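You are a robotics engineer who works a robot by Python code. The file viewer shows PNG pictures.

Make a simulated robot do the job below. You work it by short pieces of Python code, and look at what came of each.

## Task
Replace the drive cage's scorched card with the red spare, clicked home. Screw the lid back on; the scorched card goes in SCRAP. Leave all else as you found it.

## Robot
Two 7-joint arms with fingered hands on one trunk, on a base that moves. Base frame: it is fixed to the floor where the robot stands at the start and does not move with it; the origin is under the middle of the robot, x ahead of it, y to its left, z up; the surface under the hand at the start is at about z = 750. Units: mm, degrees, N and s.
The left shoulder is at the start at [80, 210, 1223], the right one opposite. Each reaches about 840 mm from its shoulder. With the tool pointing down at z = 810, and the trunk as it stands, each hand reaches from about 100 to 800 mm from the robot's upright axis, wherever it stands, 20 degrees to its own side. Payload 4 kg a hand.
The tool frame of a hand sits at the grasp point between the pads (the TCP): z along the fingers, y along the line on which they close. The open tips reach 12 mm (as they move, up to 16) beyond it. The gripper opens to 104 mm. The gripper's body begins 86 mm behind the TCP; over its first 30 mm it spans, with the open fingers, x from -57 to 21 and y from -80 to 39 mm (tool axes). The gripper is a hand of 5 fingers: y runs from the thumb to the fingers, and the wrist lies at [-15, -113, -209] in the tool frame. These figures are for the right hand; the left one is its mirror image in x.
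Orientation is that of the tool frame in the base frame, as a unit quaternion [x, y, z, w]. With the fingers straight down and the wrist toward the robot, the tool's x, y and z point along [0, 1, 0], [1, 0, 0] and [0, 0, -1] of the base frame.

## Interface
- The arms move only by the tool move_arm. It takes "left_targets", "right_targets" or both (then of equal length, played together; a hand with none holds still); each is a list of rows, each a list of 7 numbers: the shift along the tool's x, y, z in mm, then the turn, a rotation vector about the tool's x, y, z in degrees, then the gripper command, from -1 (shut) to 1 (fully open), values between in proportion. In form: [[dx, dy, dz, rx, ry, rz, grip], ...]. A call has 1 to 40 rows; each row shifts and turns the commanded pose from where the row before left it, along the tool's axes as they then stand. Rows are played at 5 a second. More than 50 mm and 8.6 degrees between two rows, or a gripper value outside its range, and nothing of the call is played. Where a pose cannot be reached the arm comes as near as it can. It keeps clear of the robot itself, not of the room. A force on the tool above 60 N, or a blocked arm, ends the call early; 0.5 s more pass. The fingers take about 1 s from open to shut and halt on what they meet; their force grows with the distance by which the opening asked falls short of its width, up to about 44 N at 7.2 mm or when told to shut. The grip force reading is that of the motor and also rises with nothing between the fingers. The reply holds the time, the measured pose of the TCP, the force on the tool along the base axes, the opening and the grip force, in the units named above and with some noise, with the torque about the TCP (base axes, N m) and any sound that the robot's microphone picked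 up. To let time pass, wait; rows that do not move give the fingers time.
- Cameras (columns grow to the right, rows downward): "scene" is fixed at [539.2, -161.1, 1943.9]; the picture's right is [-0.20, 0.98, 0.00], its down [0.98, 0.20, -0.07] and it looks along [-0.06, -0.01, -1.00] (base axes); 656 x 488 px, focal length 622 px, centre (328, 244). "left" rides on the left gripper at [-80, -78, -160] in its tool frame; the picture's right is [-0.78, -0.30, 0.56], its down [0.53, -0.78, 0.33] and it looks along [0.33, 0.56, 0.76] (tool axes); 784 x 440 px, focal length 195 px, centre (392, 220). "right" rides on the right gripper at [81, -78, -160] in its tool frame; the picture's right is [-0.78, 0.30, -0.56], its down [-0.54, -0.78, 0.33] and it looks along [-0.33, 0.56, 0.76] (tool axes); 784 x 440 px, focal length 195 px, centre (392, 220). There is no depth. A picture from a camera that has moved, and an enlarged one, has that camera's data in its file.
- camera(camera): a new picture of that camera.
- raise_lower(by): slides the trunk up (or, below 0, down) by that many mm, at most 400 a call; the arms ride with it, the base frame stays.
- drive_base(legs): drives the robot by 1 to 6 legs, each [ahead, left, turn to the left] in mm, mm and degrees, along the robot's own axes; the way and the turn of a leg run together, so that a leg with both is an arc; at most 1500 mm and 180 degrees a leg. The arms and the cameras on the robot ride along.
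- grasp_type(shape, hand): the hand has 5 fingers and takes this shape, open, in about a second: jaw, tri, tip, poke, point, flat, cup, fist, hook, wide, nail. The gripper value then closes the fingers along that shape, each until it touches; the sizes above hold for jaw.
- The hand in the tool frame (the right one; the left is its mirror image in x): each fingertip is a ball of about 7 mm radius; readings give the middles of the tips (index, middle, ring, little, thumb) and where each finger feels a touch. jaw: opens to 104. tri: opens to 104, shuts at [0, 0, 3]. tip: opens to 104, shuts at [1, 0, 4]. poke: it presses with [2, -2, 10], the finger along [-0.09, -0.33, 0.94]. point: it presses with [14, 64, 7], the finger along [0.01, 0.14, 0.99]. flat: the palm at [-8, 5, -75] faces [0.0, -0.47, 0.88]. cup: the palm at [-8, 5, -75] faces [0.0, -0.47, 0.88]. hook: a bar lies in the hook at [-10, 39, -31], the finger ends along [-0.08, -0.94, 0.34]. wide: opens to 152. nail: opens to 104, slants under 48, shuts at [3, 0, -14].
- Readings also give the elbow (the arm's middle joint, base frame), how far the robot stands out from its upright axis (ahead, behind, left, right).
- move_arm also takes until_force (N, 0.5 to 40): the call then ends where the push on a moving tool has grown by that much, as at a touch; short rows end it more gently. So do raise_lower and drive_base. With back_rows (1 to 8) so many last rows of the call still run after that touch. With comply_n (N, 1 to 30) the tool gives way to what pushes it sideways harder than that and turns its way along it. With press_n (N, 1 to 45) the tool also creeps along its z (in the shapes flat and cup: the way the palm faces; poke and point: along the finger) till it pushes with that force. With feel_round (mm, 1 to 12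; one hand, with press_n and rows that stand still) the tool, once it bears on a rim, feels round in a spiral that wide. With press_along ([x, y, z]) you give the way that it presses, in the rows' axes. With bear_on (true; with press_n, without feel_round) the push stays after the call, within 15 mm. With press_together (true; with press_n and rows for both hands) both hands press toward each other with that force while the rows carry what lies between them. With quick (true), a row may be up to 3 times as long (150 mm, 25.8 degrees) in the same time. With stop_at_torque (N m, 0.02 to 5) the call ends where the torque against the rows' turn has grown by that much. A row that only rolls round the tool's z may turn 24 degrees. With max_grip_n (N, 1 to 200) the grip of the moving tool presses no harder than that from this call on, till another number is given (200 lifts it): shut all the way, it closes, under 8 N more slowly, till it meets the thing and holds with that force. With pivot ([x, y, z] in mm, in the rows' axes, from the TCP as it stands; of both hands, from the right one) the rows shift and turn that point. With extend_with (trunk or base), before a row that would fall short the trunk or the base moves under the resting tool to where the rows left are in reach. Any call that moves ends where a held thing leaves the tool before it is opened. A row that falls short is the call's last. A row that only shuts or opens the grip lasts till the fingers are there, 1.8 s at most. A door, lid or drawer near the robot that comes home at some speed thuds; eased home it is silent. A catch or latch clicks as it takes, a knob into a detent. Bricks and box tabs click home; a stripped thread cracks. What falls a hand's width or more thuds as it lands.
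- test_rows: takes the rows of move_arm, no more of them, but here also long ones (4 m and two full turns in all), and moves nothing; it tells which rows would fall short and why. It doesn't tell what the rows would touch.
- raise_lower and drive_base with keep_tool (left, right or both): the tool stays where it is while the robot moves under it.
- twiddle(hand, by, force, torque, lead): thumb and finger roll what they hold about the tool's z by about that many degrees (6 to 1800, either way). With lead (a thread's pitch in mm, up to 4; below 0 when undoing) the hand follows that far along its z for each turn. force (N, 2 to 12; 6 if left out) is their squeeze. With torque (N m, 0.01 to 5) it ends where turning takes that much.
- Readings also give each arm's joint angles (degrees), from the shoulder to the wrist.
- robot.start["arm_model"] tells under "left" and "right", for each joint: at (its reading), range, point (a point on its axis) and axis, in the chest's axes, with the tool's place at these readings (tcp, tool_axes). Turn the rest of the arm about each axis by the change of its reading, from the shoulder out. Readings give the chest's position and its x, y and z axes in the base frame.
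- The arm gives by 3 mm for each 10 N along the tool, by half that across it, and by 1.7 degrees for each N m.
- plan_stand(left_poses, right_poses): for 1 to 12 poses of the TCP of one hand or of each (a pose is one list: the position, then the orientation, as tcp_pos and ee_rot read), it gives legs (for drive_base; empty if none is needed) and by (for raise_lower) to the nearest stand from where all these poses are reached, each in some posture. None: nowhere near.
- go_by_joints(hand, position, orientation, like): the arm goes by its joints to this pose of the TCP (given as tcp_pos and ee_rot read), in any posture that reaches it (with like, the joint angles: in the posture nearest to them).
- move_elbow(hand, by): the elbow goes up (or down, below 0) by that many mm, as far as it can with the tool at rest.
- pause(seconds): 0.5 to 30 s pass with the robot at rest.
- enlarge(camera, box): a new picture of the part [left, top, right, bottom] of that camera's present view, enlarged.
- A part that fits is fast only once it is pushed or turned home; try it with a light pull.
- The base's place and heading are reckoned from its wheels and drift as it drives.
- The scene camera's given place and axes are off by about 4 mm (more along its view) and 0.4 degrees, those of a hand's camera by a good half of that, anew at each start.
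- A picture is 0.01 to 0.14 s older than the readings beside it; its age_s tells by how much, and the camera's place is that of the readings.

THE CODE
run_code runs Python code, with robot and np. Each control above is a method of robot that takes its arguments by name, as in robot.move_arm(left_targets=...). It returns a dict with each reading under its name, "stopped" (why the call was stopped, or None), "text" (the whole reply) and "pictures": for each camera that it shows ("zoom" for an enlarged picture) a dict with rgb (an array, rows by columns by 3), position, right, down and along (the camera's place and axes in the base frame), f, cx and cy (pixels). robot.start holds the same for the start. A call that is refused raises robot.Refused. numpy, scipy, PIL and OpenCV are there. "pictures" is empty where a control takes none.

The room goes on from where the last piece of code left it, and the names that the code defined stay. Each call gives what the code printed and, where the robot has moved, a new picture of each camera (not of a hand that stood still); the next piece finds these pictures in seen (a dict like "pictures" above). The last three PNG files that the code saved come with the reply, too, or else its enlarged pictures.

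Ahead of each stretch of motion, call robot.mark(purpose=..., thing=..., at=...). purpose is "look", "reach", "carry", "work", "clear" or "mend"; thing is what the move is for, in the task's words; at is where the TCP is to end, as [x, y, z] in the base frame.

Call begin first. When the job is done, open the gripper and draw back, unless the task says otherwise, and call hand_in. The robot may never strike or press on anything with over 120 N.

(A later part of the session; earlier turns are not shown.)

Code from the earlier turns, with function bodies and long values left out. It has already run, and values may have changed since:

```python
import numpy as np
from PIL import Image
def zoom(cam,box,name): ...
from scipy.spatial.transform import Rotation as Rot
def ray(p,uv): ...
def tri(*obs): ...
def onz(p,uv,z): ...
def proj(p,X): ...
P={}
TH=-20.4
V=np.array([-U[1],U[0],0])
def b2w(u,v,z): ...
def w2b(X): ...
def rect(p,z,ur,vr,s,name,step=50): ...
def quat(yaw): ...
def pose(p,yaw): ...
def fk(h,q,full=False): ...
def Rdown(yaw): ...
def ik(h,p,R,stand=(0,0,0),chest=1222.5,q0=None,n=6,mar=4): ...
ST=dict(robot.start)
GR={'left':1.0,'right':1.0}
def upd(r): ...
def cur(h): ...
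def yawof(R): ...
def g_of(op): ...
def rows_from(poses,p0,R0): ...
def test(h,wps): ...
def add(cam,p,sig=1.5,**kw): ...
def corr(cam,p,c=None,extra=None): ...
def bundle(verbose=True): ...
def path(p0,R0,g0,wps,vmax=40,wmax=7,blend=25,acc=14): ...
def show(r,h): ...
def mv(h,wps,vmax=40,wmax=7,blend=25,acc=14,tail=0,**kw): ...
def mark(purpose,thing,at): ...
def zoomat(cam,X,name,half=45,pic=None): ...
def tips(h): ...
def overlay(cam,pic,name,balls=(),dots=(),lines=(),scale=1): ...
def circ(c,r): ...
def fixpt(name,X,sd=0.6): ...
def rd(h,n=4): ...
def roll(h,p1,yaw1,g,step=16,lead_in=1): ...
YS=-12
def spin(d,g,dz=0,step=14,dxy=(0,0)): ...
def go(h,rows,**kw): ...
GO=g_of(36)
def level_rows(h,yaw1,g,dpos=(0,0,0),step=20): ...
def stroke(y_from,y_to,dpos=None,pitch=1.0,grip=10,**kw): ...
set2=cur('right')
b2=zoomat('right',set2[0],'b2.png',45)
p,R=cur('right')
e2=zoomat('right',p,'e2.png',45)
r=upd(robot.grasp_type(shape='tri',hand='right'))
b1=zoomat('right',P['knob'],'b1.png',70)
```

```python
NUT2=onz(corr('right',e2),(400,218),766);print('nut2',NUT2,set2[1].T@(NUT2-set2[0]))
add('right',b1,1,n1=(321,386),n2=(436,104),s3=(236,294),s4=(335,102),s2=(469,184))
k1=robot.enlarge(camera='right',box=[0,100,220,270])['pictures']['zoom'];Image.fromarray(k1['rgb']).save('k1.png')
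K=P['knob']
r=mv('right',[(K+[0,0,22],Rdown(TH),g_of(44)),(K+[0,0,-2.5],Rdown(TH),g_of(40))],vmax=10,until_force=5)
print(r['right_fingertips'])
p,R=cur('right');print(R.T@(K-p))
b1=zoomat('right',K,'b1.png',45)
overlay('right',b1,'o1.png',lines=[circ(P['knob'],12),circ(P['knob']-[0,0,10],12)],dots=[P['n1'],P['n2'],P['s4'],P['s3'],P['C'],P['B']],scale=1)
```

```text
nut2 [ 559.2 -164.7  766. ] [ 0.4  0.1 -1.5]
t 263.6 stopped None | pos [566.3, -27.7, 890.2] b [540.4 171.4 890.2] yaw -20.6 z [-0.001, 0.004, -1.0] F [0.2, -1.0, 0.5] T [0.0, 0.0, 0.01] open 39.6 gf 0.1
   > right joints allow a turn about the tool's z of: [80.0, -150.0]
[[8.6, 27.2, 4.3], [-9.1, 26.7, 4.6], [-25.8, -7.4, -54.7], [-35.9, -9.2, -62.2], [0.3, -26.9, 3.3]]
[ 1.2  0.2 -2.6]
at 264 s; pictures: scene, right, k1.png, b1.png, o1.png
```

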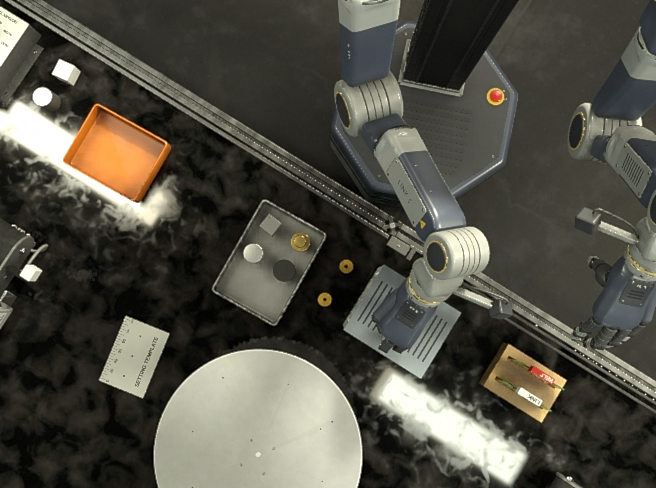

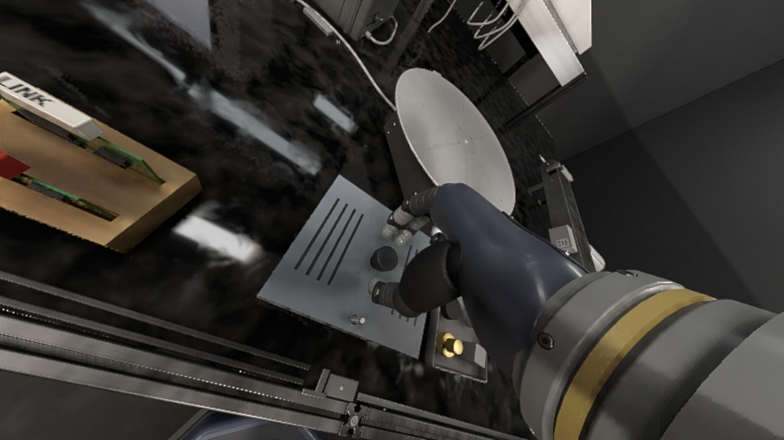

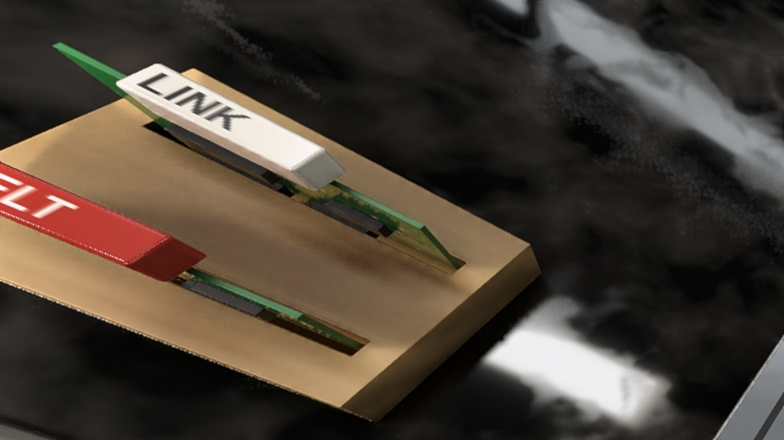

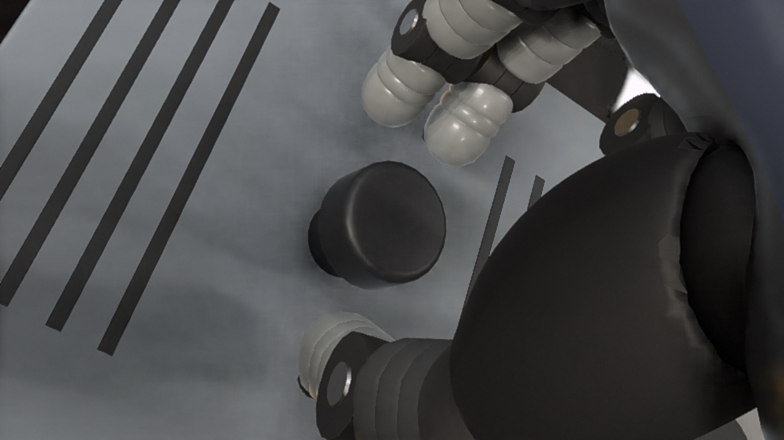

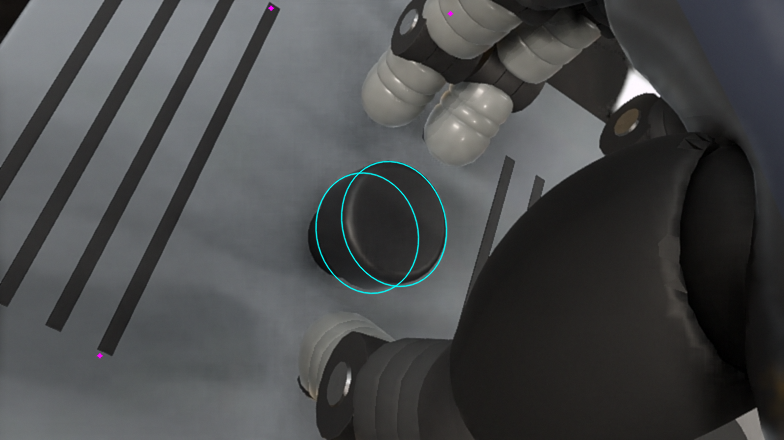

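```python
add('right',b1,1.2,s3=(105,352),s4=(273,5),s2=(510,158))
r=go('right',[[0.5,0.2,-0.5,0,0,0,g_of(30)],[0,0,0,0,0,0,-1]],max_grip_n=20)
lid0=cur('right')
L0=robot.enlarge(camera='right',box=[240,165,560,365])['pictures']['zoom'];Image.fromarray(L0['rgb']).save('L0.png')
mark('carry','cage lid',b2w(555,-251,775))
r=go('right',[[0,0,-2,0,0,0,-1]]*2+[[0,0,-4,0,0,0,-1]]*3+[[0,0,-7,0,0,0,-1]]*2,until_force=12)
L1=robot.enlarge(camera='right',box=[240,165,560,365])['pictures']['zoom'];Image.fromarray(L1['rgb']).save('L1.png')
L2=zoomat('left',K,'L2.png',90)
```

```text
t 264.9 stopped None | pos [565.5, -26.5, 890.1] b [539.3 172.3 890.1] yaw -20.6 z [-0.001, 0.004, -1.0] F [-2.4, 0.9, 0.8] T [0.01, 0.02, -0.01] open 20.7 gf 19.6
   > right_touch: [[5.8, 11.5, 3.4], [-6.8, 11.3, 3.1], -, -, [0.6, -9.9, 1.6]]
   > right joints allow a turn about the tool's z of: [80.0, -150.0]
t 266.9 stopped None | pos [568.5, -26.8, 920.1] b [542.2 173.  920.1] yaw -20.2 z [0.0, 0.003, -1.0] F [-0.3, 0.0, -2.5] T [-0.04, 0.03, -0.02] open 19.4 gf 20.2
   > right_touch: [[6.3, 11.2, 2.9], [-6.1, 10.8, 4.0], -, -, [0.4, -9.9, 2.0]]
   > right joints allow a turn about the tool's z of: [90.0, -150.0]
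at 267 s; pictures: scene, right, L0.png, L1.png, L2.png
```

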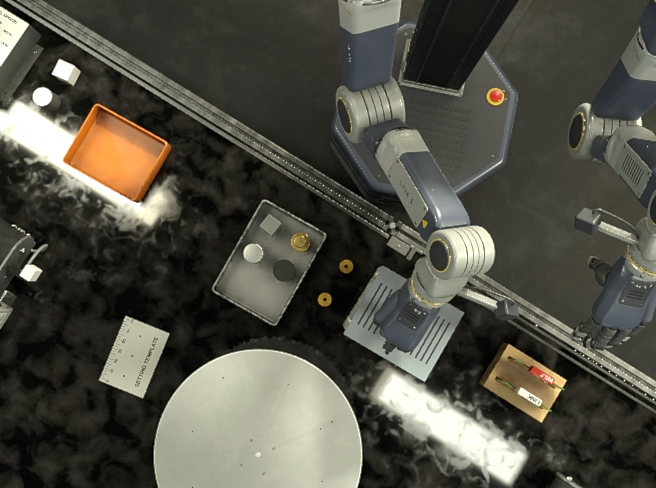

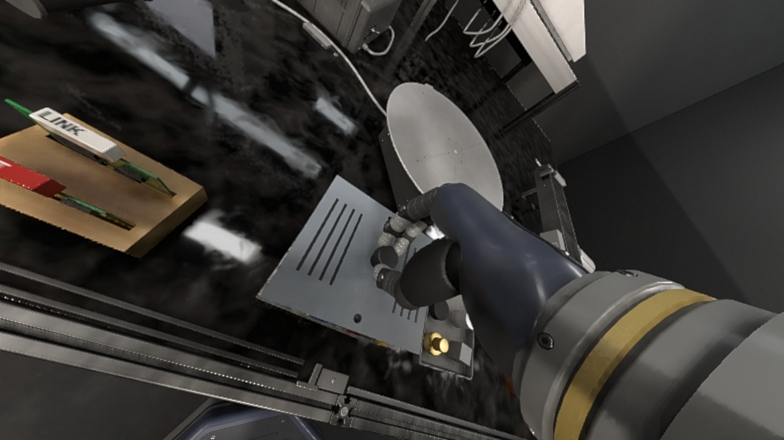

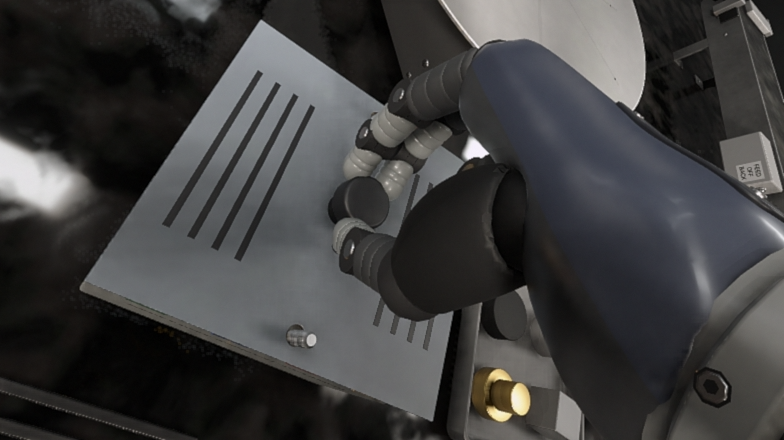

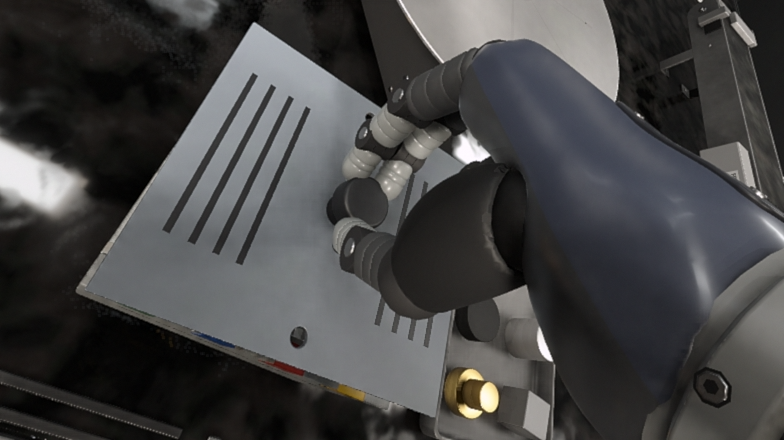

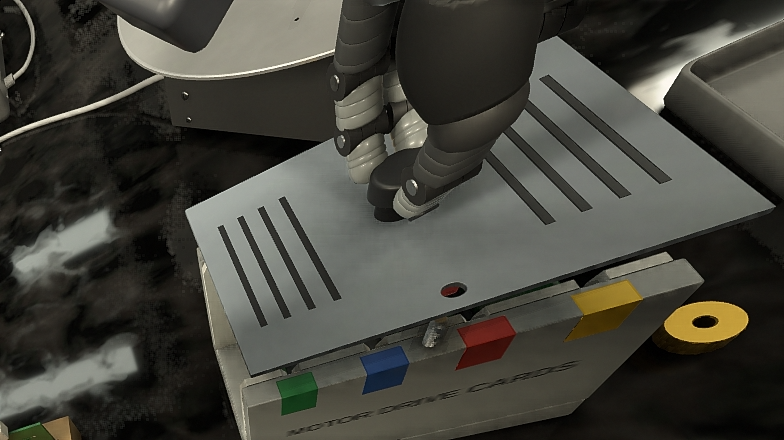

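```python
p,R=cur('right')
r=mv('right',[(b2w(545,130,935),R,-1),(b2w(555,-251,915),R,-1),(b2w(555,-251,803),R,-1)],blend=50)
s1=zoomat('scene',b2w(555,-251,780),'s1.png',95)
s2=zoomat('scene',b2w(540,172,860),'s2.png',48)
s3=zoomat('left',b2w(540,172,860),'s3.png',80)
```

```text
t 270.6 stopped None | pos [430.1, -429.2, 800.9] b [ 552.7 -252.4  800.9] yaw -20.2 z [0.0, 0.003, -1.0] F [0.9, 0.3, -2.5] T [0.06, -0.01, 0.0] open 19.3 gf 19.8
   > right_touch: [[6.4, 11.2, 3.1], [-5.8, 12.2, 3.9], -, -, [0.0, -8.6, 2.6]]
   > right joints allow a turn about the tool's z of: [190.0, -180.0]
at 271 s; pictures: scene, right, s1.png, s2.png, s3.png
```

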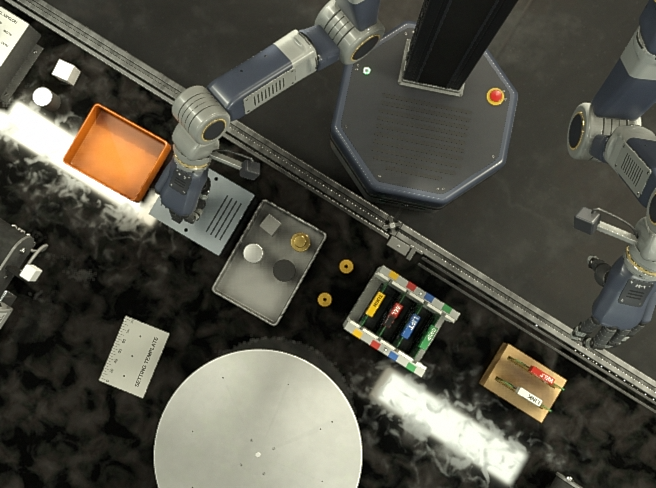

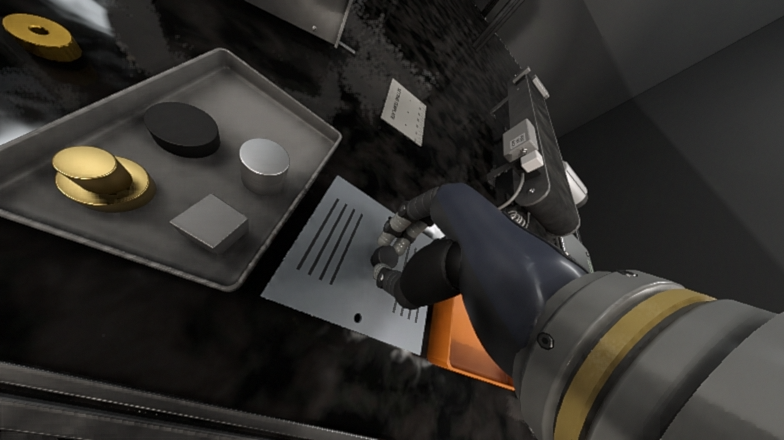

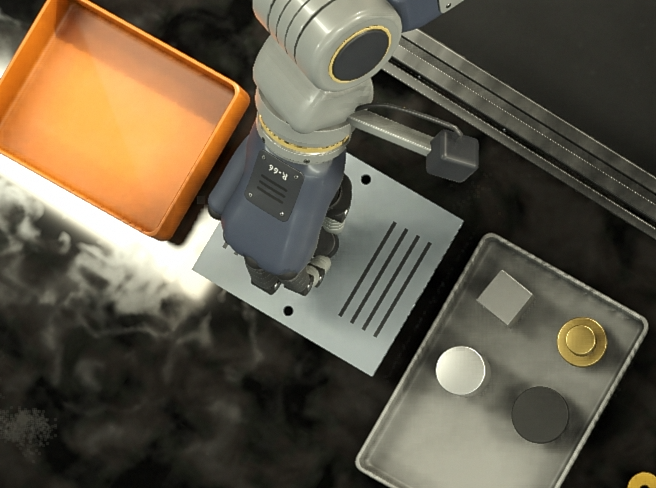

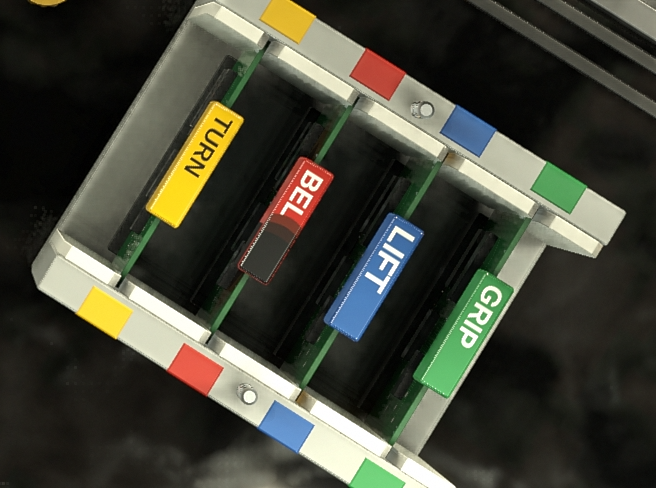

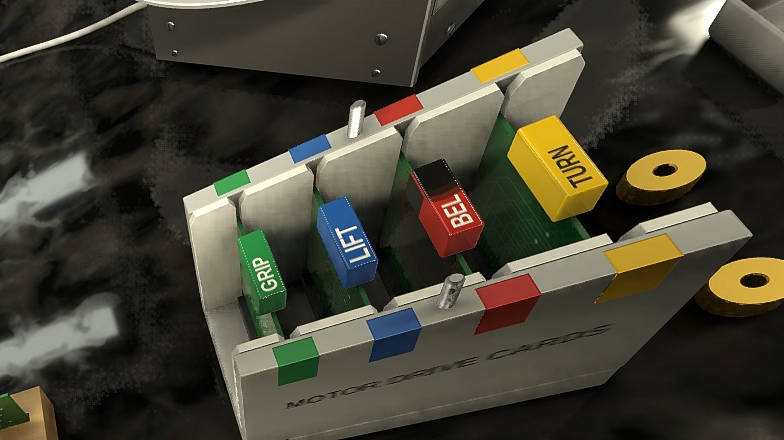

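```python
p,R=cur('right')
r=mv('right',[(np.r_[p[:2],765],R,-1)],vmax=4.5,until_force=4)
lidset=cur('right')
L3=robot.enlarge(camera='right',box=[240,165,560,365])['pictures']['zoom']
m1=zoomat('scene',b2w(540,154,860),'m1.png',41)
m2=zoomat('left',b2w(520,154,860),'m2.png',40)
m3=zoomat('left',b2w(570,154,860),'m3.png',37)
```

```text
t 272.7 stopped stopped in row 8 (right hand): the force on the tool changed by as much as was asked; the commanded pose now lies on the row's line, as far along as the tool got | pos [428.9, -429.0, 774.9] b [ 551.5 -252.6  774.9] yaw -20.2 z [0.0, 0.003, -1.0] F [-0.3, 0.4, -0.7] T [0.0, -0.06, -0.03] open 19.2 gf 20.4
   > right_touch: [[7.5, 11.1, 3.3], [-6.2, 11.7, 5.0], -, -, [0.1, -8.6, 2.3]]
   > right joints allow a turn about the tool's z of: [190.0, -170.0]
   > stopped in row 8 (right hand): the force on the tool changed by as much as was asked; the commanded pose now lies on the row's line, as far along as the tool got
at 273 s; pictures: scene, right, m1.png, m2.png, m3.png
```

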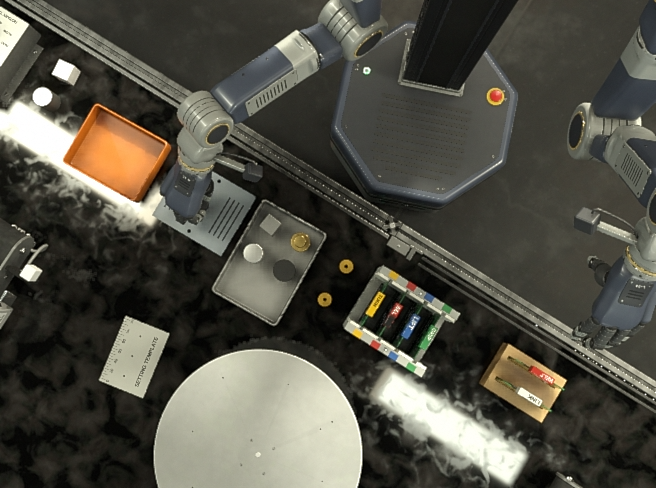

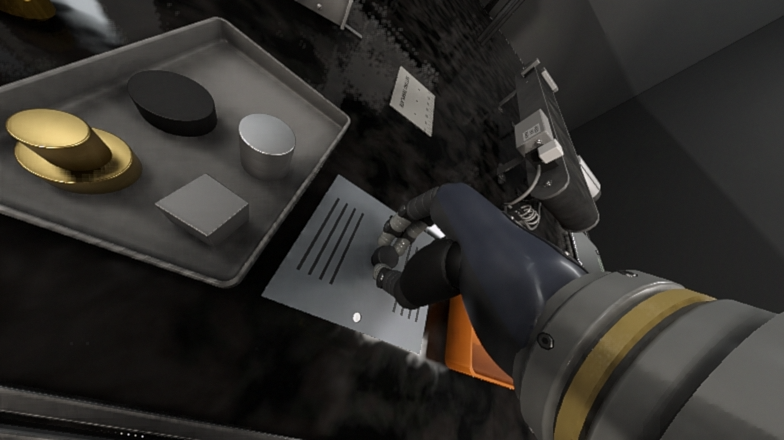

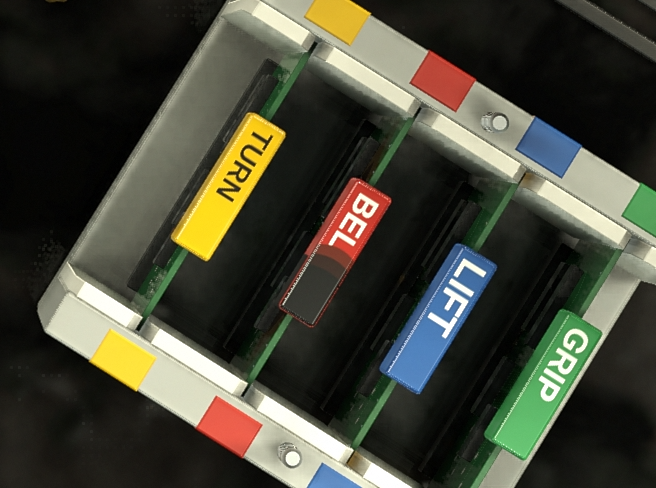

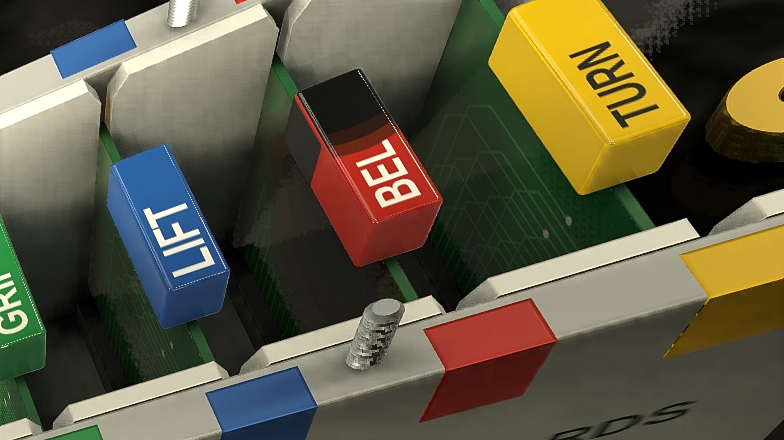

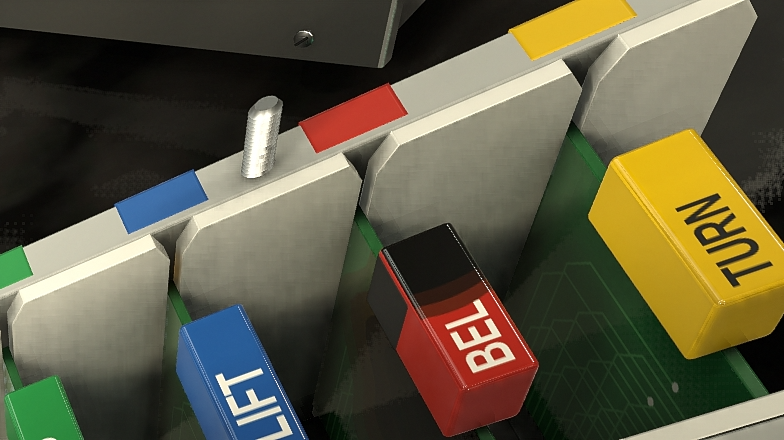

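```python
add('scene',m1,1.5,h1=(357,178),h2=(391,197),h3=(314,327),h4=(281,307),t1=(412,85),t2=(457,111),t3=(430,50),t4=(475,77),t5=(216,396),t6=(262,423),t7=(198,431),t8=(244,459),n1=(499,122),n2=(292,458),
    g1=(462,243),g2=(497,263),g3=(418,394),g4=(384,374))
add('left',m2,1.5,h1=(441,198),h2=(376,222),h3=(297,93),h4=(359,68),t1=(531,298),t2=(425,329),t3=(557,341),t4=(443,376),n1=(388,307),g1=(229,269),g2=(169,291),g3=(111,165),g4=(166,143))
add('left',m3,1.5,t5=(408,114),t6=(316,153),t7=(389,84),t8=(300,123),n2=(267,103))
bundle(['h1','h2','h3','h4','g1','g2','g3','g4','t1','t2','t3','t4','t5','t6','t7','t8','n1','n2'])
H0=np.mean([P[k] for k in['h1','h2','h3','h4']],0);print('handle',H0,w2b(H0))
q=corr('left',m2)
for dz in (10,12,14,16,18):print(dz,proj(q,P['h2']-[0,0,dz]),proj(q,P['h1']-[0,0,dz]))
print('slot',w2b(onz(corr('scene',m1),(417,110),855)),w2b(onz(corr('scene',m1),(248,389),855)))
print('guide face',tri((corr('scene',m1),(415,97)),(corr('left',m2),(432,295))))
```

```text
g1 [550.9  -7.8 864.8] bench [519.1 184.7 864.8] sd [0.5 0.4 1.2]
g2 [554.3   3.1 865. ] bench [518.4 196.1 865. ] sd [0.5 0.4 1.2]
g3 [595.5 -12.1 863.9] bench [562.4 196.2 863.9] sd [0.4 0.4 1.1]
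g4 [591.9 -22.9 863.7] bench [562.8 184.9 863.7] sd [0.4 0.4 1.1]
h1 [538.6 -41.5 864.7] bench [519.3 148.9 864.7] sd [0.4 0.4 1.1]
h2 [541.6 -31.  865.3] bench [518.5 159.8 865.3] sd [0.4 0.4 1.1]
h3 [582.7 -45.6 864.5] bench [562.  160.4 864.5] sd [0.4 0.4 1.1]
h4 [579.  -56.  864.5] bench [562.2 149.3 864.5] sd [0.4 0.4 1.1]
n1 [514.3  -7.4 884.9] bench [484.6 172.3 884.9] sd [0.2 0.2 0.8]
n2 [619.4 -46.1 884.9] bench [596.6 172.7 884.9] sd [0.2 0.3 0.9]
t1 [507.8 -32.1 867.9] bench [487.1 146.9 867.9] sd [0.4 0.4 1.1]
t2 [513.1 -17.6 867.7] bench [487.  162.3 867.7] sd [0.4 0.4 1.1]
t3 [497.4 -28.6 867.1] bench [476.2 146.6 867.1] sd [0.4 0.4 1.1]
t4 [502.8 -13.7 865.2] bench [476.1 162.4 865.2] sd [0.4 0.4 1.1]
t5 [607.9 -69.5 866.6] bench [594.  146.8 866.6] sd [0.4 0.4 1.1]
t6 [613.2 -54.6 866.6] bench [593.8 162.6 866.6] sd [0.5 0.4 1.1]
t7 [618.2 -73.  866.9] bench [604.9 147.1 866.9] sd [0.5 0.5 1.1]
t8 [623.6 -58.2 866.9] bench [604.8 162.8 866.9] sd [0.5 0.4 1.1]
rms 0.54 bad []
{'scene': [-0.5, -2.61, -1.59, 0.3, -0.09, -0.12], 'left': [-0.79, 0.93, 0.18, -0.29, -0.16, -0.48], 'right': [0.75, -0.18, 4.5, 0.15, 0.08, -0.0]}
handle [560.5 -43.5 864.8] [540.5 154.6 864.8]
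10 [361.1 251.4] [424.2 229.1]
12 [359.  257.1] [421.7 235. ]
14 [357.  262.7] [419.2 240.9]
16 [355.  268.2] [416.8 246.7]
18 [353.  273.7] [414.4 252.4]
slot [492.2 153.9 855. ] [587.6 154.8 855. ]
guide face (array([515.4, -27.5, 865.4]), array([4.5, 4.5]))
at 273 s; pictures: none, as the robot has not moved
```

```python
pl0=np.array([568.5,-26.8,920.1]);Rl0=Rdown(-20.2)
for n,a,b in[('DIP',(362,131),(343,141)),('PIP',(398,95),(336,83)),('thumbIP',(350,249),(412,187))]:
    X,e=tri((corr('right',L1),a),(corr('left',L2),b));print(n,Rl0.T@(X-pl0),e)
f1=robot.enlarge(camera='right',box=[345,195,475,300])['pictures']['zoom'];Image.fromarray(f1['rgb']).save('f1.png')
print(ST['right_fingertips'])
f2=zoomat('left',cur('right')[0]+[0,0,20],'f2.png',37)
```

```text
DIP [ 17.2  23.9 -10.3] [1. 1.]
PIP [ 19.6  30.1 -36.1] [0.6 0.6]
thumbIP [  9.6 -27.8 -20.3] [0.4 0.4]
[[8.7, 14.4, 2.8], [-8.3, 15.0, 2.5], [-24.5, -4.7, -65.8], [-36.7, -5.3, -71.2], [1.0, -14.4, 2.6]]
at 273 s; pictures: f1.png, f2.png
```

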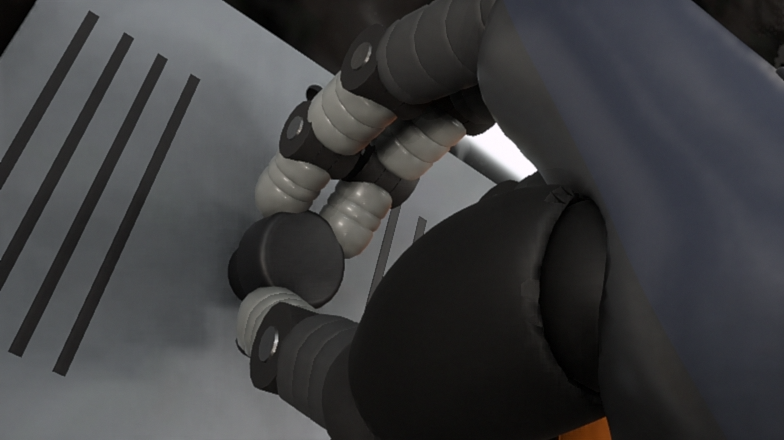

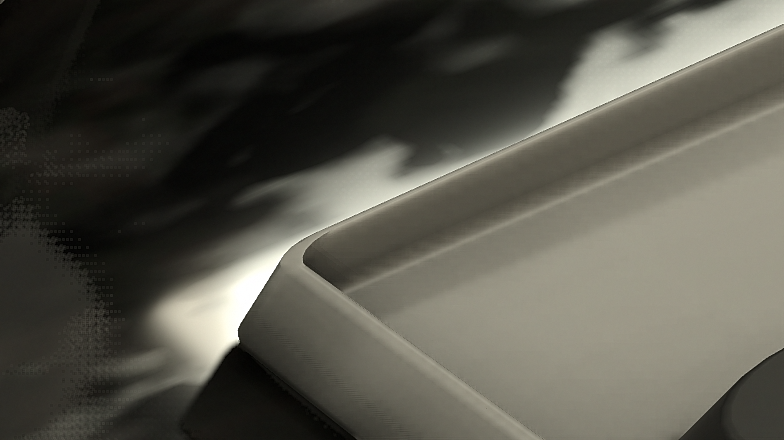

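```python
p,R=cur('right')
mark('clear','cage lid',p+[0,0,50])
r=go('right',[[0,0,0,0,0,0,g_of(40)]])
lidset=cur('right')
L4=robot.enlarge(camera='right',box=[240,165,560,365])['pictures']['zoom'];Image.fromarray(L4['rgb']).save('L4.png')
YC=TH+90
mark('reach','scorched card',H0+[0,0,-2.5])
r=mv('right',[(p+[0,0,70],R,None),(b2w(548,-150,915),Rdown(0),g_of(32)),(H0+[0,0,65]-25*V,Rdown(YC),g_of(20)),(H0+[0,0,18],Rdown(YC),g_of(20))],blend=35)
print(r['right_fingertips'])
b1=zoomat('right',H0,'b1.png',50);b2=zoomat('left',H0+[0,0,5],'b2.png',45)
T=tips('right');HB=[P[k] for k in['h1','h2','h3','h4','h1']]
overlay('right',b1,'o1.png',balls=[(T[i],7) for i in(0,1,4)],lines=[HB],dots=[P[k] for k in['t1','t2','t5','t6','n1','n2']])
overlay('left',b2,'o2.png',balls=[(T[i],7) for i in(0,1,4)],lines=[HB],dots=[P[k] for k in['t1','t2','t5','t6','n1','n2']])
p,R=cur('right');print(R.T@(H0-p))
```

```text
t 274.8 stopped None | pos [429.4, -428.9, 774.6] b [ 552.  -252.3  774.6] yaw -20.2 z [0.0, 0.003, -1.0] F [0.2, -0.3, -0.5] T [-0.03, 0.01, 0.0] open 37.5 gf 0.1
   > right joints allow a turn about the tool's z of: [190.0, -170.0]
t 279.5 stopped None | pos [561.8, -43.3, 883.2] b [541.7 155.2 883.2] yaw 69.4 z [-0.001, 0.004, -1.0] F [-0.1, -0.4, -1.0] T [0.01, 0.01, 0.0] open 20.1 gf 0.1
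   > right joints allow a turn about the tool's z of: [180.0, -70.0]
[[7.4, 17.0, 4.5], [-8.6, 17.2, 3.2], [-25.4, -6.5, -56.0], [-36.2, -9.0, -62.8], [0.0, -18.0, 3.9]]
[ 1.1 -0.7 18.4]
at 280 s; pictures: scene, right, b2.png, o1.png, o2.png
```

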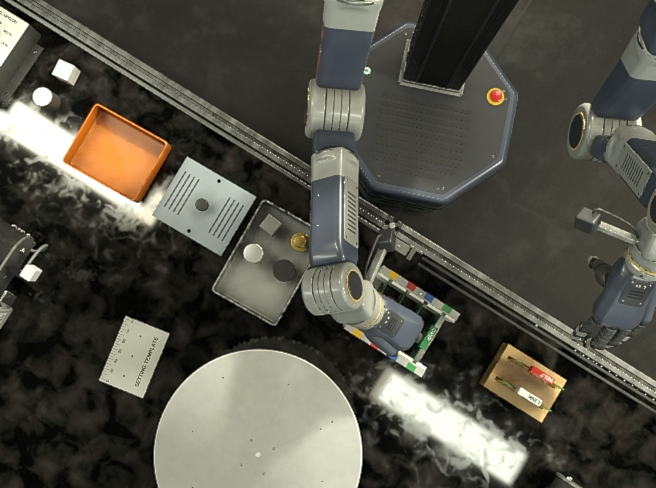

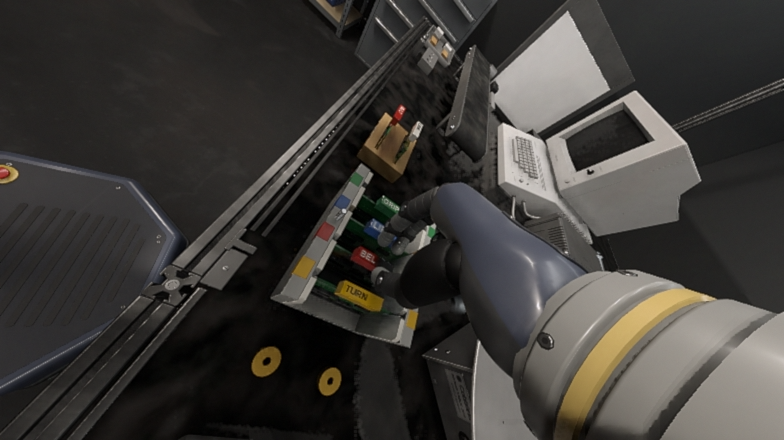

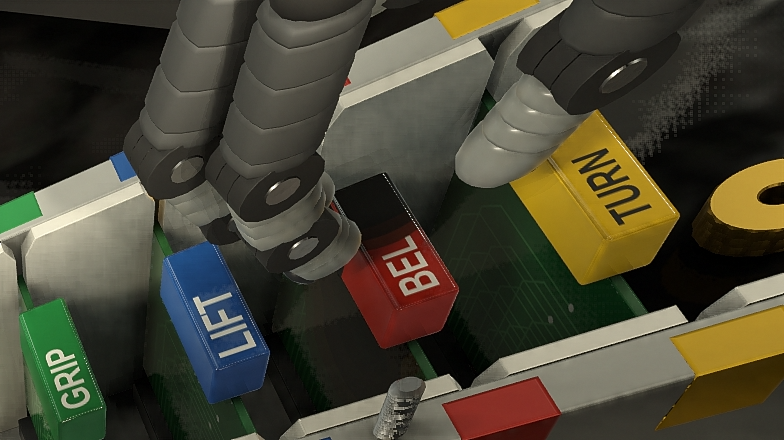

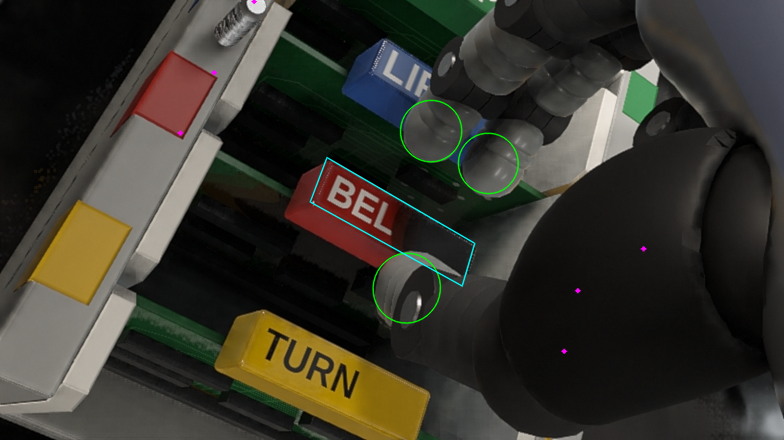

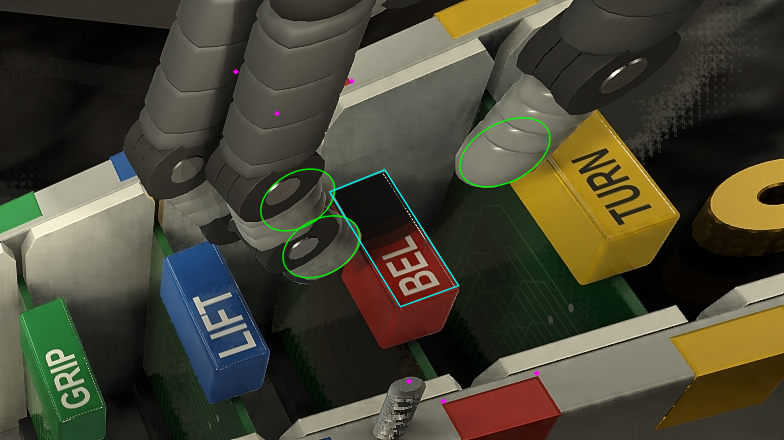

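```python
add('right',b1,1.5,h1=(311,203),h2=(328,160),t1=(181,137),t2=(217,77),n1=(256,6))
r=mv('right',[(H0+[0,0,10],Rdown(YC),None),(H0+[0,0,-2.8],Rdown(YC),None)],vmax=6,until_force=4)
if not r['stopped']:
    r=go('right',[[0,0,0,0,0,0,-1]],max_grip_n=40)
    card0=cur('right')
    c_l=zoomat('left',H0+[0,0,5],'b2.png',45)
    c_r=zoomat('right',H0,'b1.png',50)
```

```text
t 281.1 stopped stopped in row 4 (right hand): the force on the tool changed by as much as was asked; the commanded pose now lies on the row's line, as far along as the tool got | pos [559.9, -44.2, 866.6] b [540.2 153.7 866.6] yaw 69.4 z [0.001, 0.004, -1.0] F [0.2, -0.7, 1.0] T [0.01, -0.02, 0.02] open 19.4 gf 0.1
   > right_touch: [-, [-7.6, 29.2, 3.1], -, -, -]
   > right joints allow a turn about the tool's z of: [180.0, -60.0]
   > stopped in row 4 (right hand): the force on the tool changed by as much as was asked; the commanded pose now lies on the row's line, as far along as the tool got
at 281 s; pictures: scene, right
```

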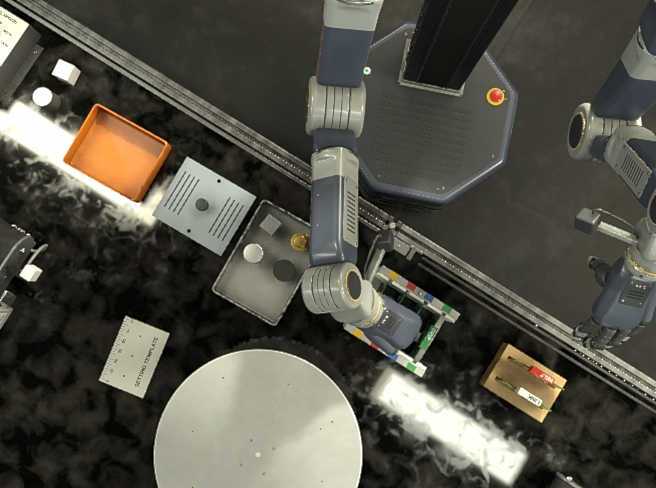

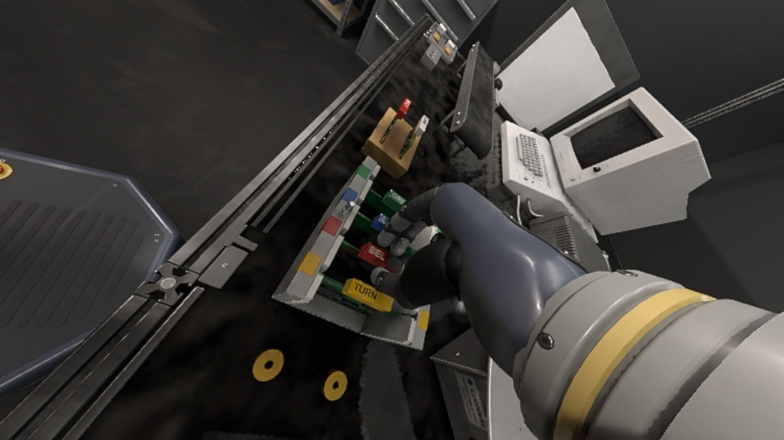

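```python
print(ST['right_fingertips'])
c_l=zoomat('left',H0+[0,10,0],'b2.png',37)
c_r=zoomat('right',H0+[0,10,0],'b1.png',37)
```

```text
[[7.4, 17.0, 4.5], [-9.5, 16.4, 3.8], [-25.4, -6.5, -56.0], [-36.2, -9.0, -62.8], [0.0, -18.0, 3.9]]
at 281 s; pictures: b2.png, b1.png
```

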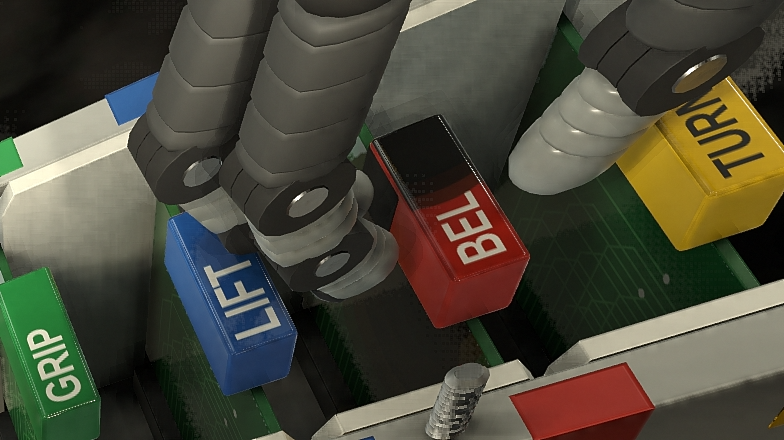

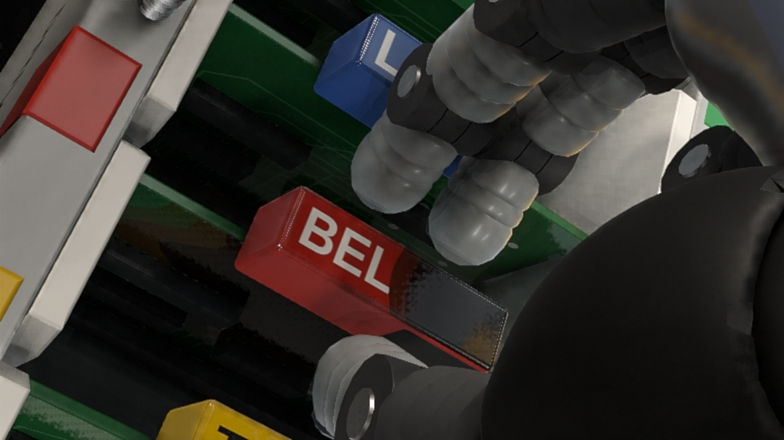

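```python
g=g_of(14.5)
r=go('right',[[0,0,0,0,0,0,g],[0,0,1.3,0,0,0,g],[0,0,1.3,0,0,0,g]],until_force=4)
r=go('right',[[0,0,0,0,0,0,-1]],max_grip_n=40)
card0=cur('right');print(r['right_fingertips'])
c_l=zoomat('left',H0+[0,5,0],'b2.png',37)
c_r=zoomat('right',H0+[0,5,0],'b1.png',37)
```

```text
t 283.0 stopped stopped in row 3 (right hand): the force on the tool changed by as much as was asked; the commanded pose now lies on the row's line, as far along as the tool got | pos [560.0, -44.5, 866.2] b [540.4 153.5 866.2] yaw 69.4 z [-0.001, 0.004, -1.0] F [-0.4, -1.0, 0.8] T [-0.01, -0.01, 0.03] open 12.8 gf 4.9
   > right_touch: [[8.0, 7.7, 2.7], [-8.2, 7.8, 2.6], -, -, [-0.6, -4.6, 2.3]]
   > right joints allow a turn about the tool's z of: [180.0, -60.0]
   > stopped in row 3 (right hand): the force on the tool changed by as much as was asked; the commanded pose now lies on the row's line, as far along as the tool got
t 284.1 stopped None | pos [560.8, -42.9, 866.1] b [540.6 155.3 866.1] yaw 69.6 z [-0.003, -0.004, -1.0] F [-1.0, -1.3, 1.8] T [0.03, 0.01, 0.04] open 8.1 gf 40.1
   > right_touch: [[8.1, 6.8, 2.7], [-8.2, 7.8, 2.6], -, -, [0.2, -4.6, 2.6]]
   > right joints allow a turn about the tool's z of: [180.0, -60.0]
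[[8.5, 10.7, 3.4], [-8.4, 10.6, 3.1], [-25.1, -4.4, -65.1], [-36.8, -5.6, -70.0], [0.7, -10.2, 2.4]]
at 284 s; pictures: scene, right, b2.png, b1.png
```

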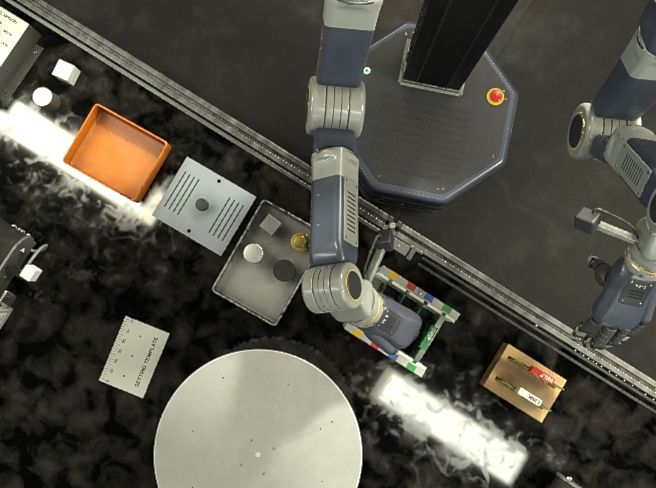

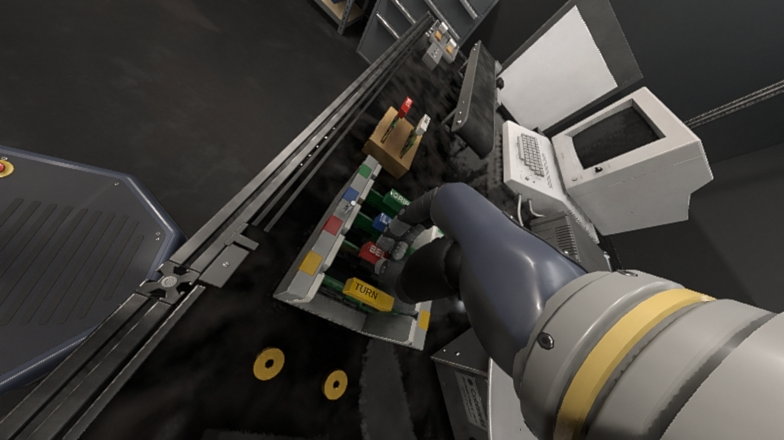

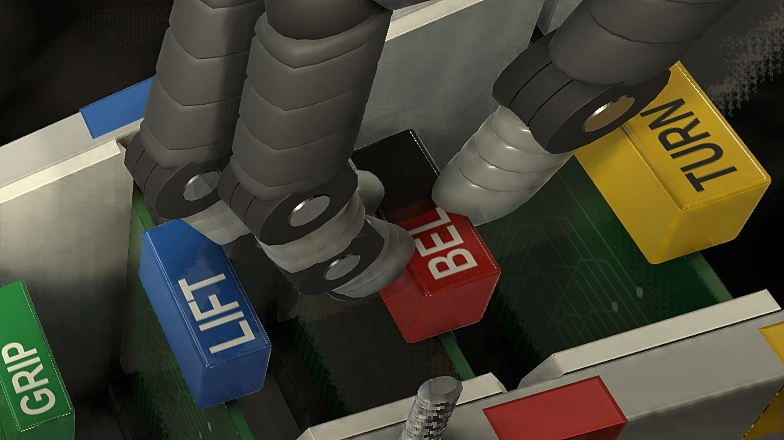

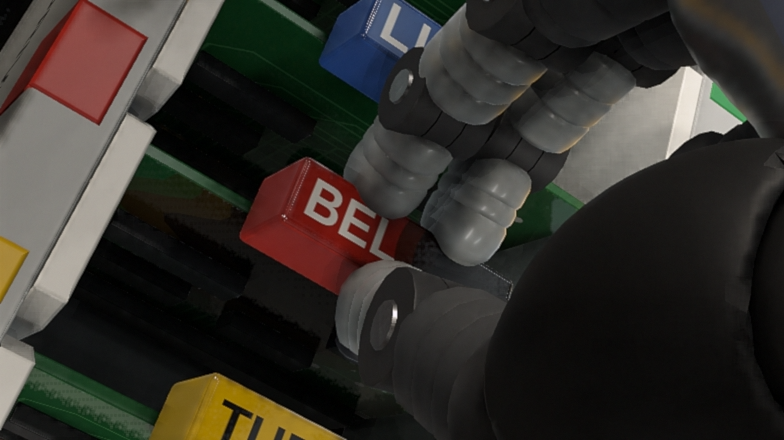

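```python
def Rt(yaw,tilt): return Rdown(yaw)@Rot.from_euler('x',tilt,degrees=True).as_matrix()
mark('mend','scorched card',H0+[0,0,-2.5])
g=g_of(18.5)
p,R=cur('right');c=b2w(540.5,154.0,0)
poses=[(p,R,g),(c+[0,0,866],Rt(YC,-3),g),(c+[0,0,865.2],Rt(YC,-6),g),(c+[0,0,863.7],Rt(YC,-6),g),(c+[0,0,862.2],Rt(YC,-6),g)]
r=go('right',rows_from(poses,p,R),until_force=7)
print(r['right_fingertips'],[w2b(t) for t in tips('right')])
c_l=zoomat('left',H0+[0,5,0],'b2.png',37)
```

```text
t 286.2 stopped None | pos [561.1, -45.7, 861.9] b [541.8 152.7 861.9] yaw 69.6 z [0.036, 0.099, -0.994] F [0.3, -0.7, 1.3] T [0.04, -0.08, -0.02] open 21.2 gf 0.0
   > right_touch: [[8.2, 6.5, 2.5], [-7.4, 31.8, 2.3], -, -, -]
   > right joints allow a turn about the tool's z of: [190.0, -70.0]
[[8.4, 13.2, 3.1], [-8.3, 15.6, 2.6], [-25.1, -4.4, -65.1], [-36.8, -5.6, -70.0], [0.6, -14.8, 1.3]] [array([533.4, 166.2, 860.2]), array([550.1, 168.5, 861. ]), array([567. , 141.5, 926.2]), array([578.7, 139.8, 930.9]), array([541.2, 138.2, 859. ])]
at 286 s; pictures: scene, right, b2.png
```

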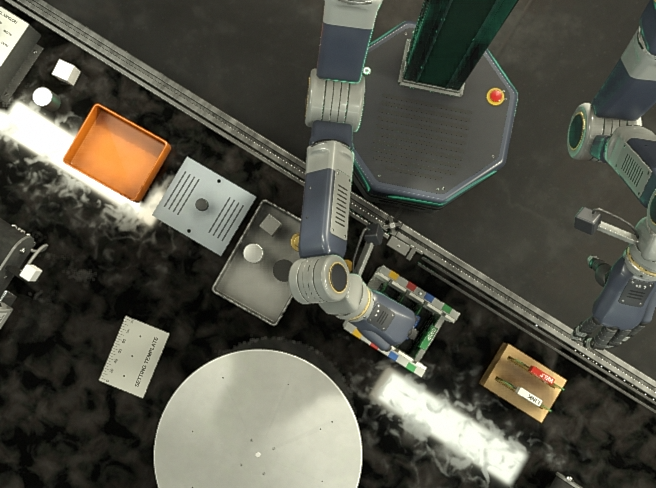

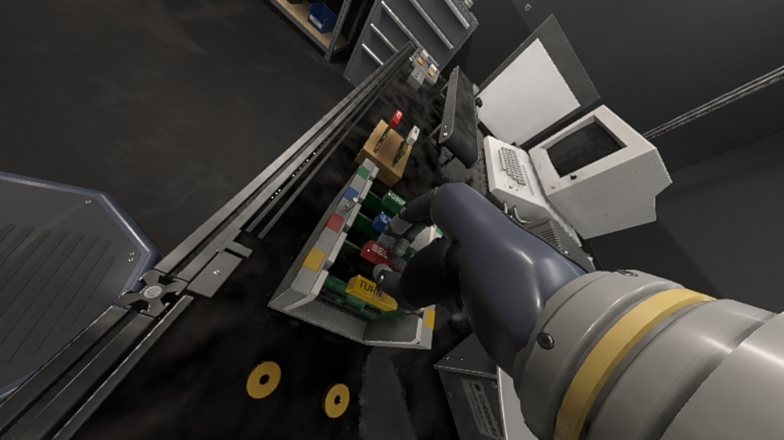

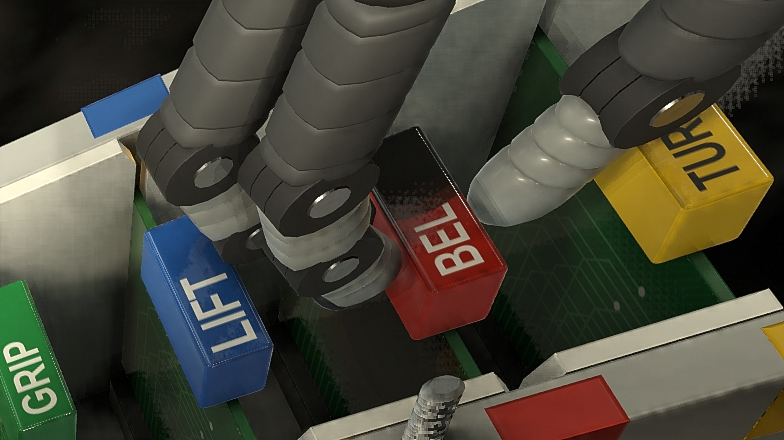

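```python
r=go('right',[[0,1.0,0,0,0,0,-1]],max_grip_n=42)
card0=cur('right');print([w2b(t) for t in tips('right')])
mark('work','scorched card',H0+[0,0,125])
def vrows(h,steps,g,side=(0,0,0)):
    p,R=cur(h);return [[float(x) for x in R.T@np.array([0,0,s])]+[0,0,0,g] for s in steps]
r=go('right',vrows('right',[1.5,2,2,2,2,2.5,3,3,3],-1),until_force=38)
print(r['right_fingertips'])
c_l=zoomat('left',H0+[0,5,10],'b2.png',45)
```

```text
t 286.9 stopped None | pos [560.7, -43.7, 862.1] b [540.8 154.5 862.1] yaw 69.7 z [0.036, 0.097, -0.995] F [-0.3, 0.0, 1.8] T [-0.02, -0.01, -0.01] open 6.5 gf 21.9
   > right_touch: [[9.3, 5.1, 3.7], [-8.4, 5.5, 4.1], -, -, [0.1, -7.1, 3.6]]
   > right joints allow a turn about the tool's z of: [190.0, -70.0]
[array([532.3, 166.1, 858.6]), array([549.2, 165.9, 859.4]), array([565.5, 141.9, 916. ]), array([576.9, 140.1, 921.8]), array([541.7, 141.1, 857.5])]
t 289.1 stopped None | pos [561.3, -43.4, 882.8] b [541.2 155.  882.8] yaw 69.7 z [0.034, 0.097, -0.995] F [-0.4, 1.2, -1.0] T [0.01, 0.04, 0.03] open 2.7 gf 41.8
   > right_touch: [[9.2, 5.5, 4.1], [-8.0, 4.8, 2.5], -, -, [-0.2, -6.7, 2.7]]
   > right joints allow a turn about the tool's z of: [200.0, -80.0]
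   > heard: pop
[[10.0, 8.7, 3.1], [-8.3, 8.7, 4.0], [-24.8, -4.2, -66.2], [-36.4, -6.1, -70.2], [-0.6, -11.8, 2.1]]
at 289 s; pictures: scene, right, b2.png
```

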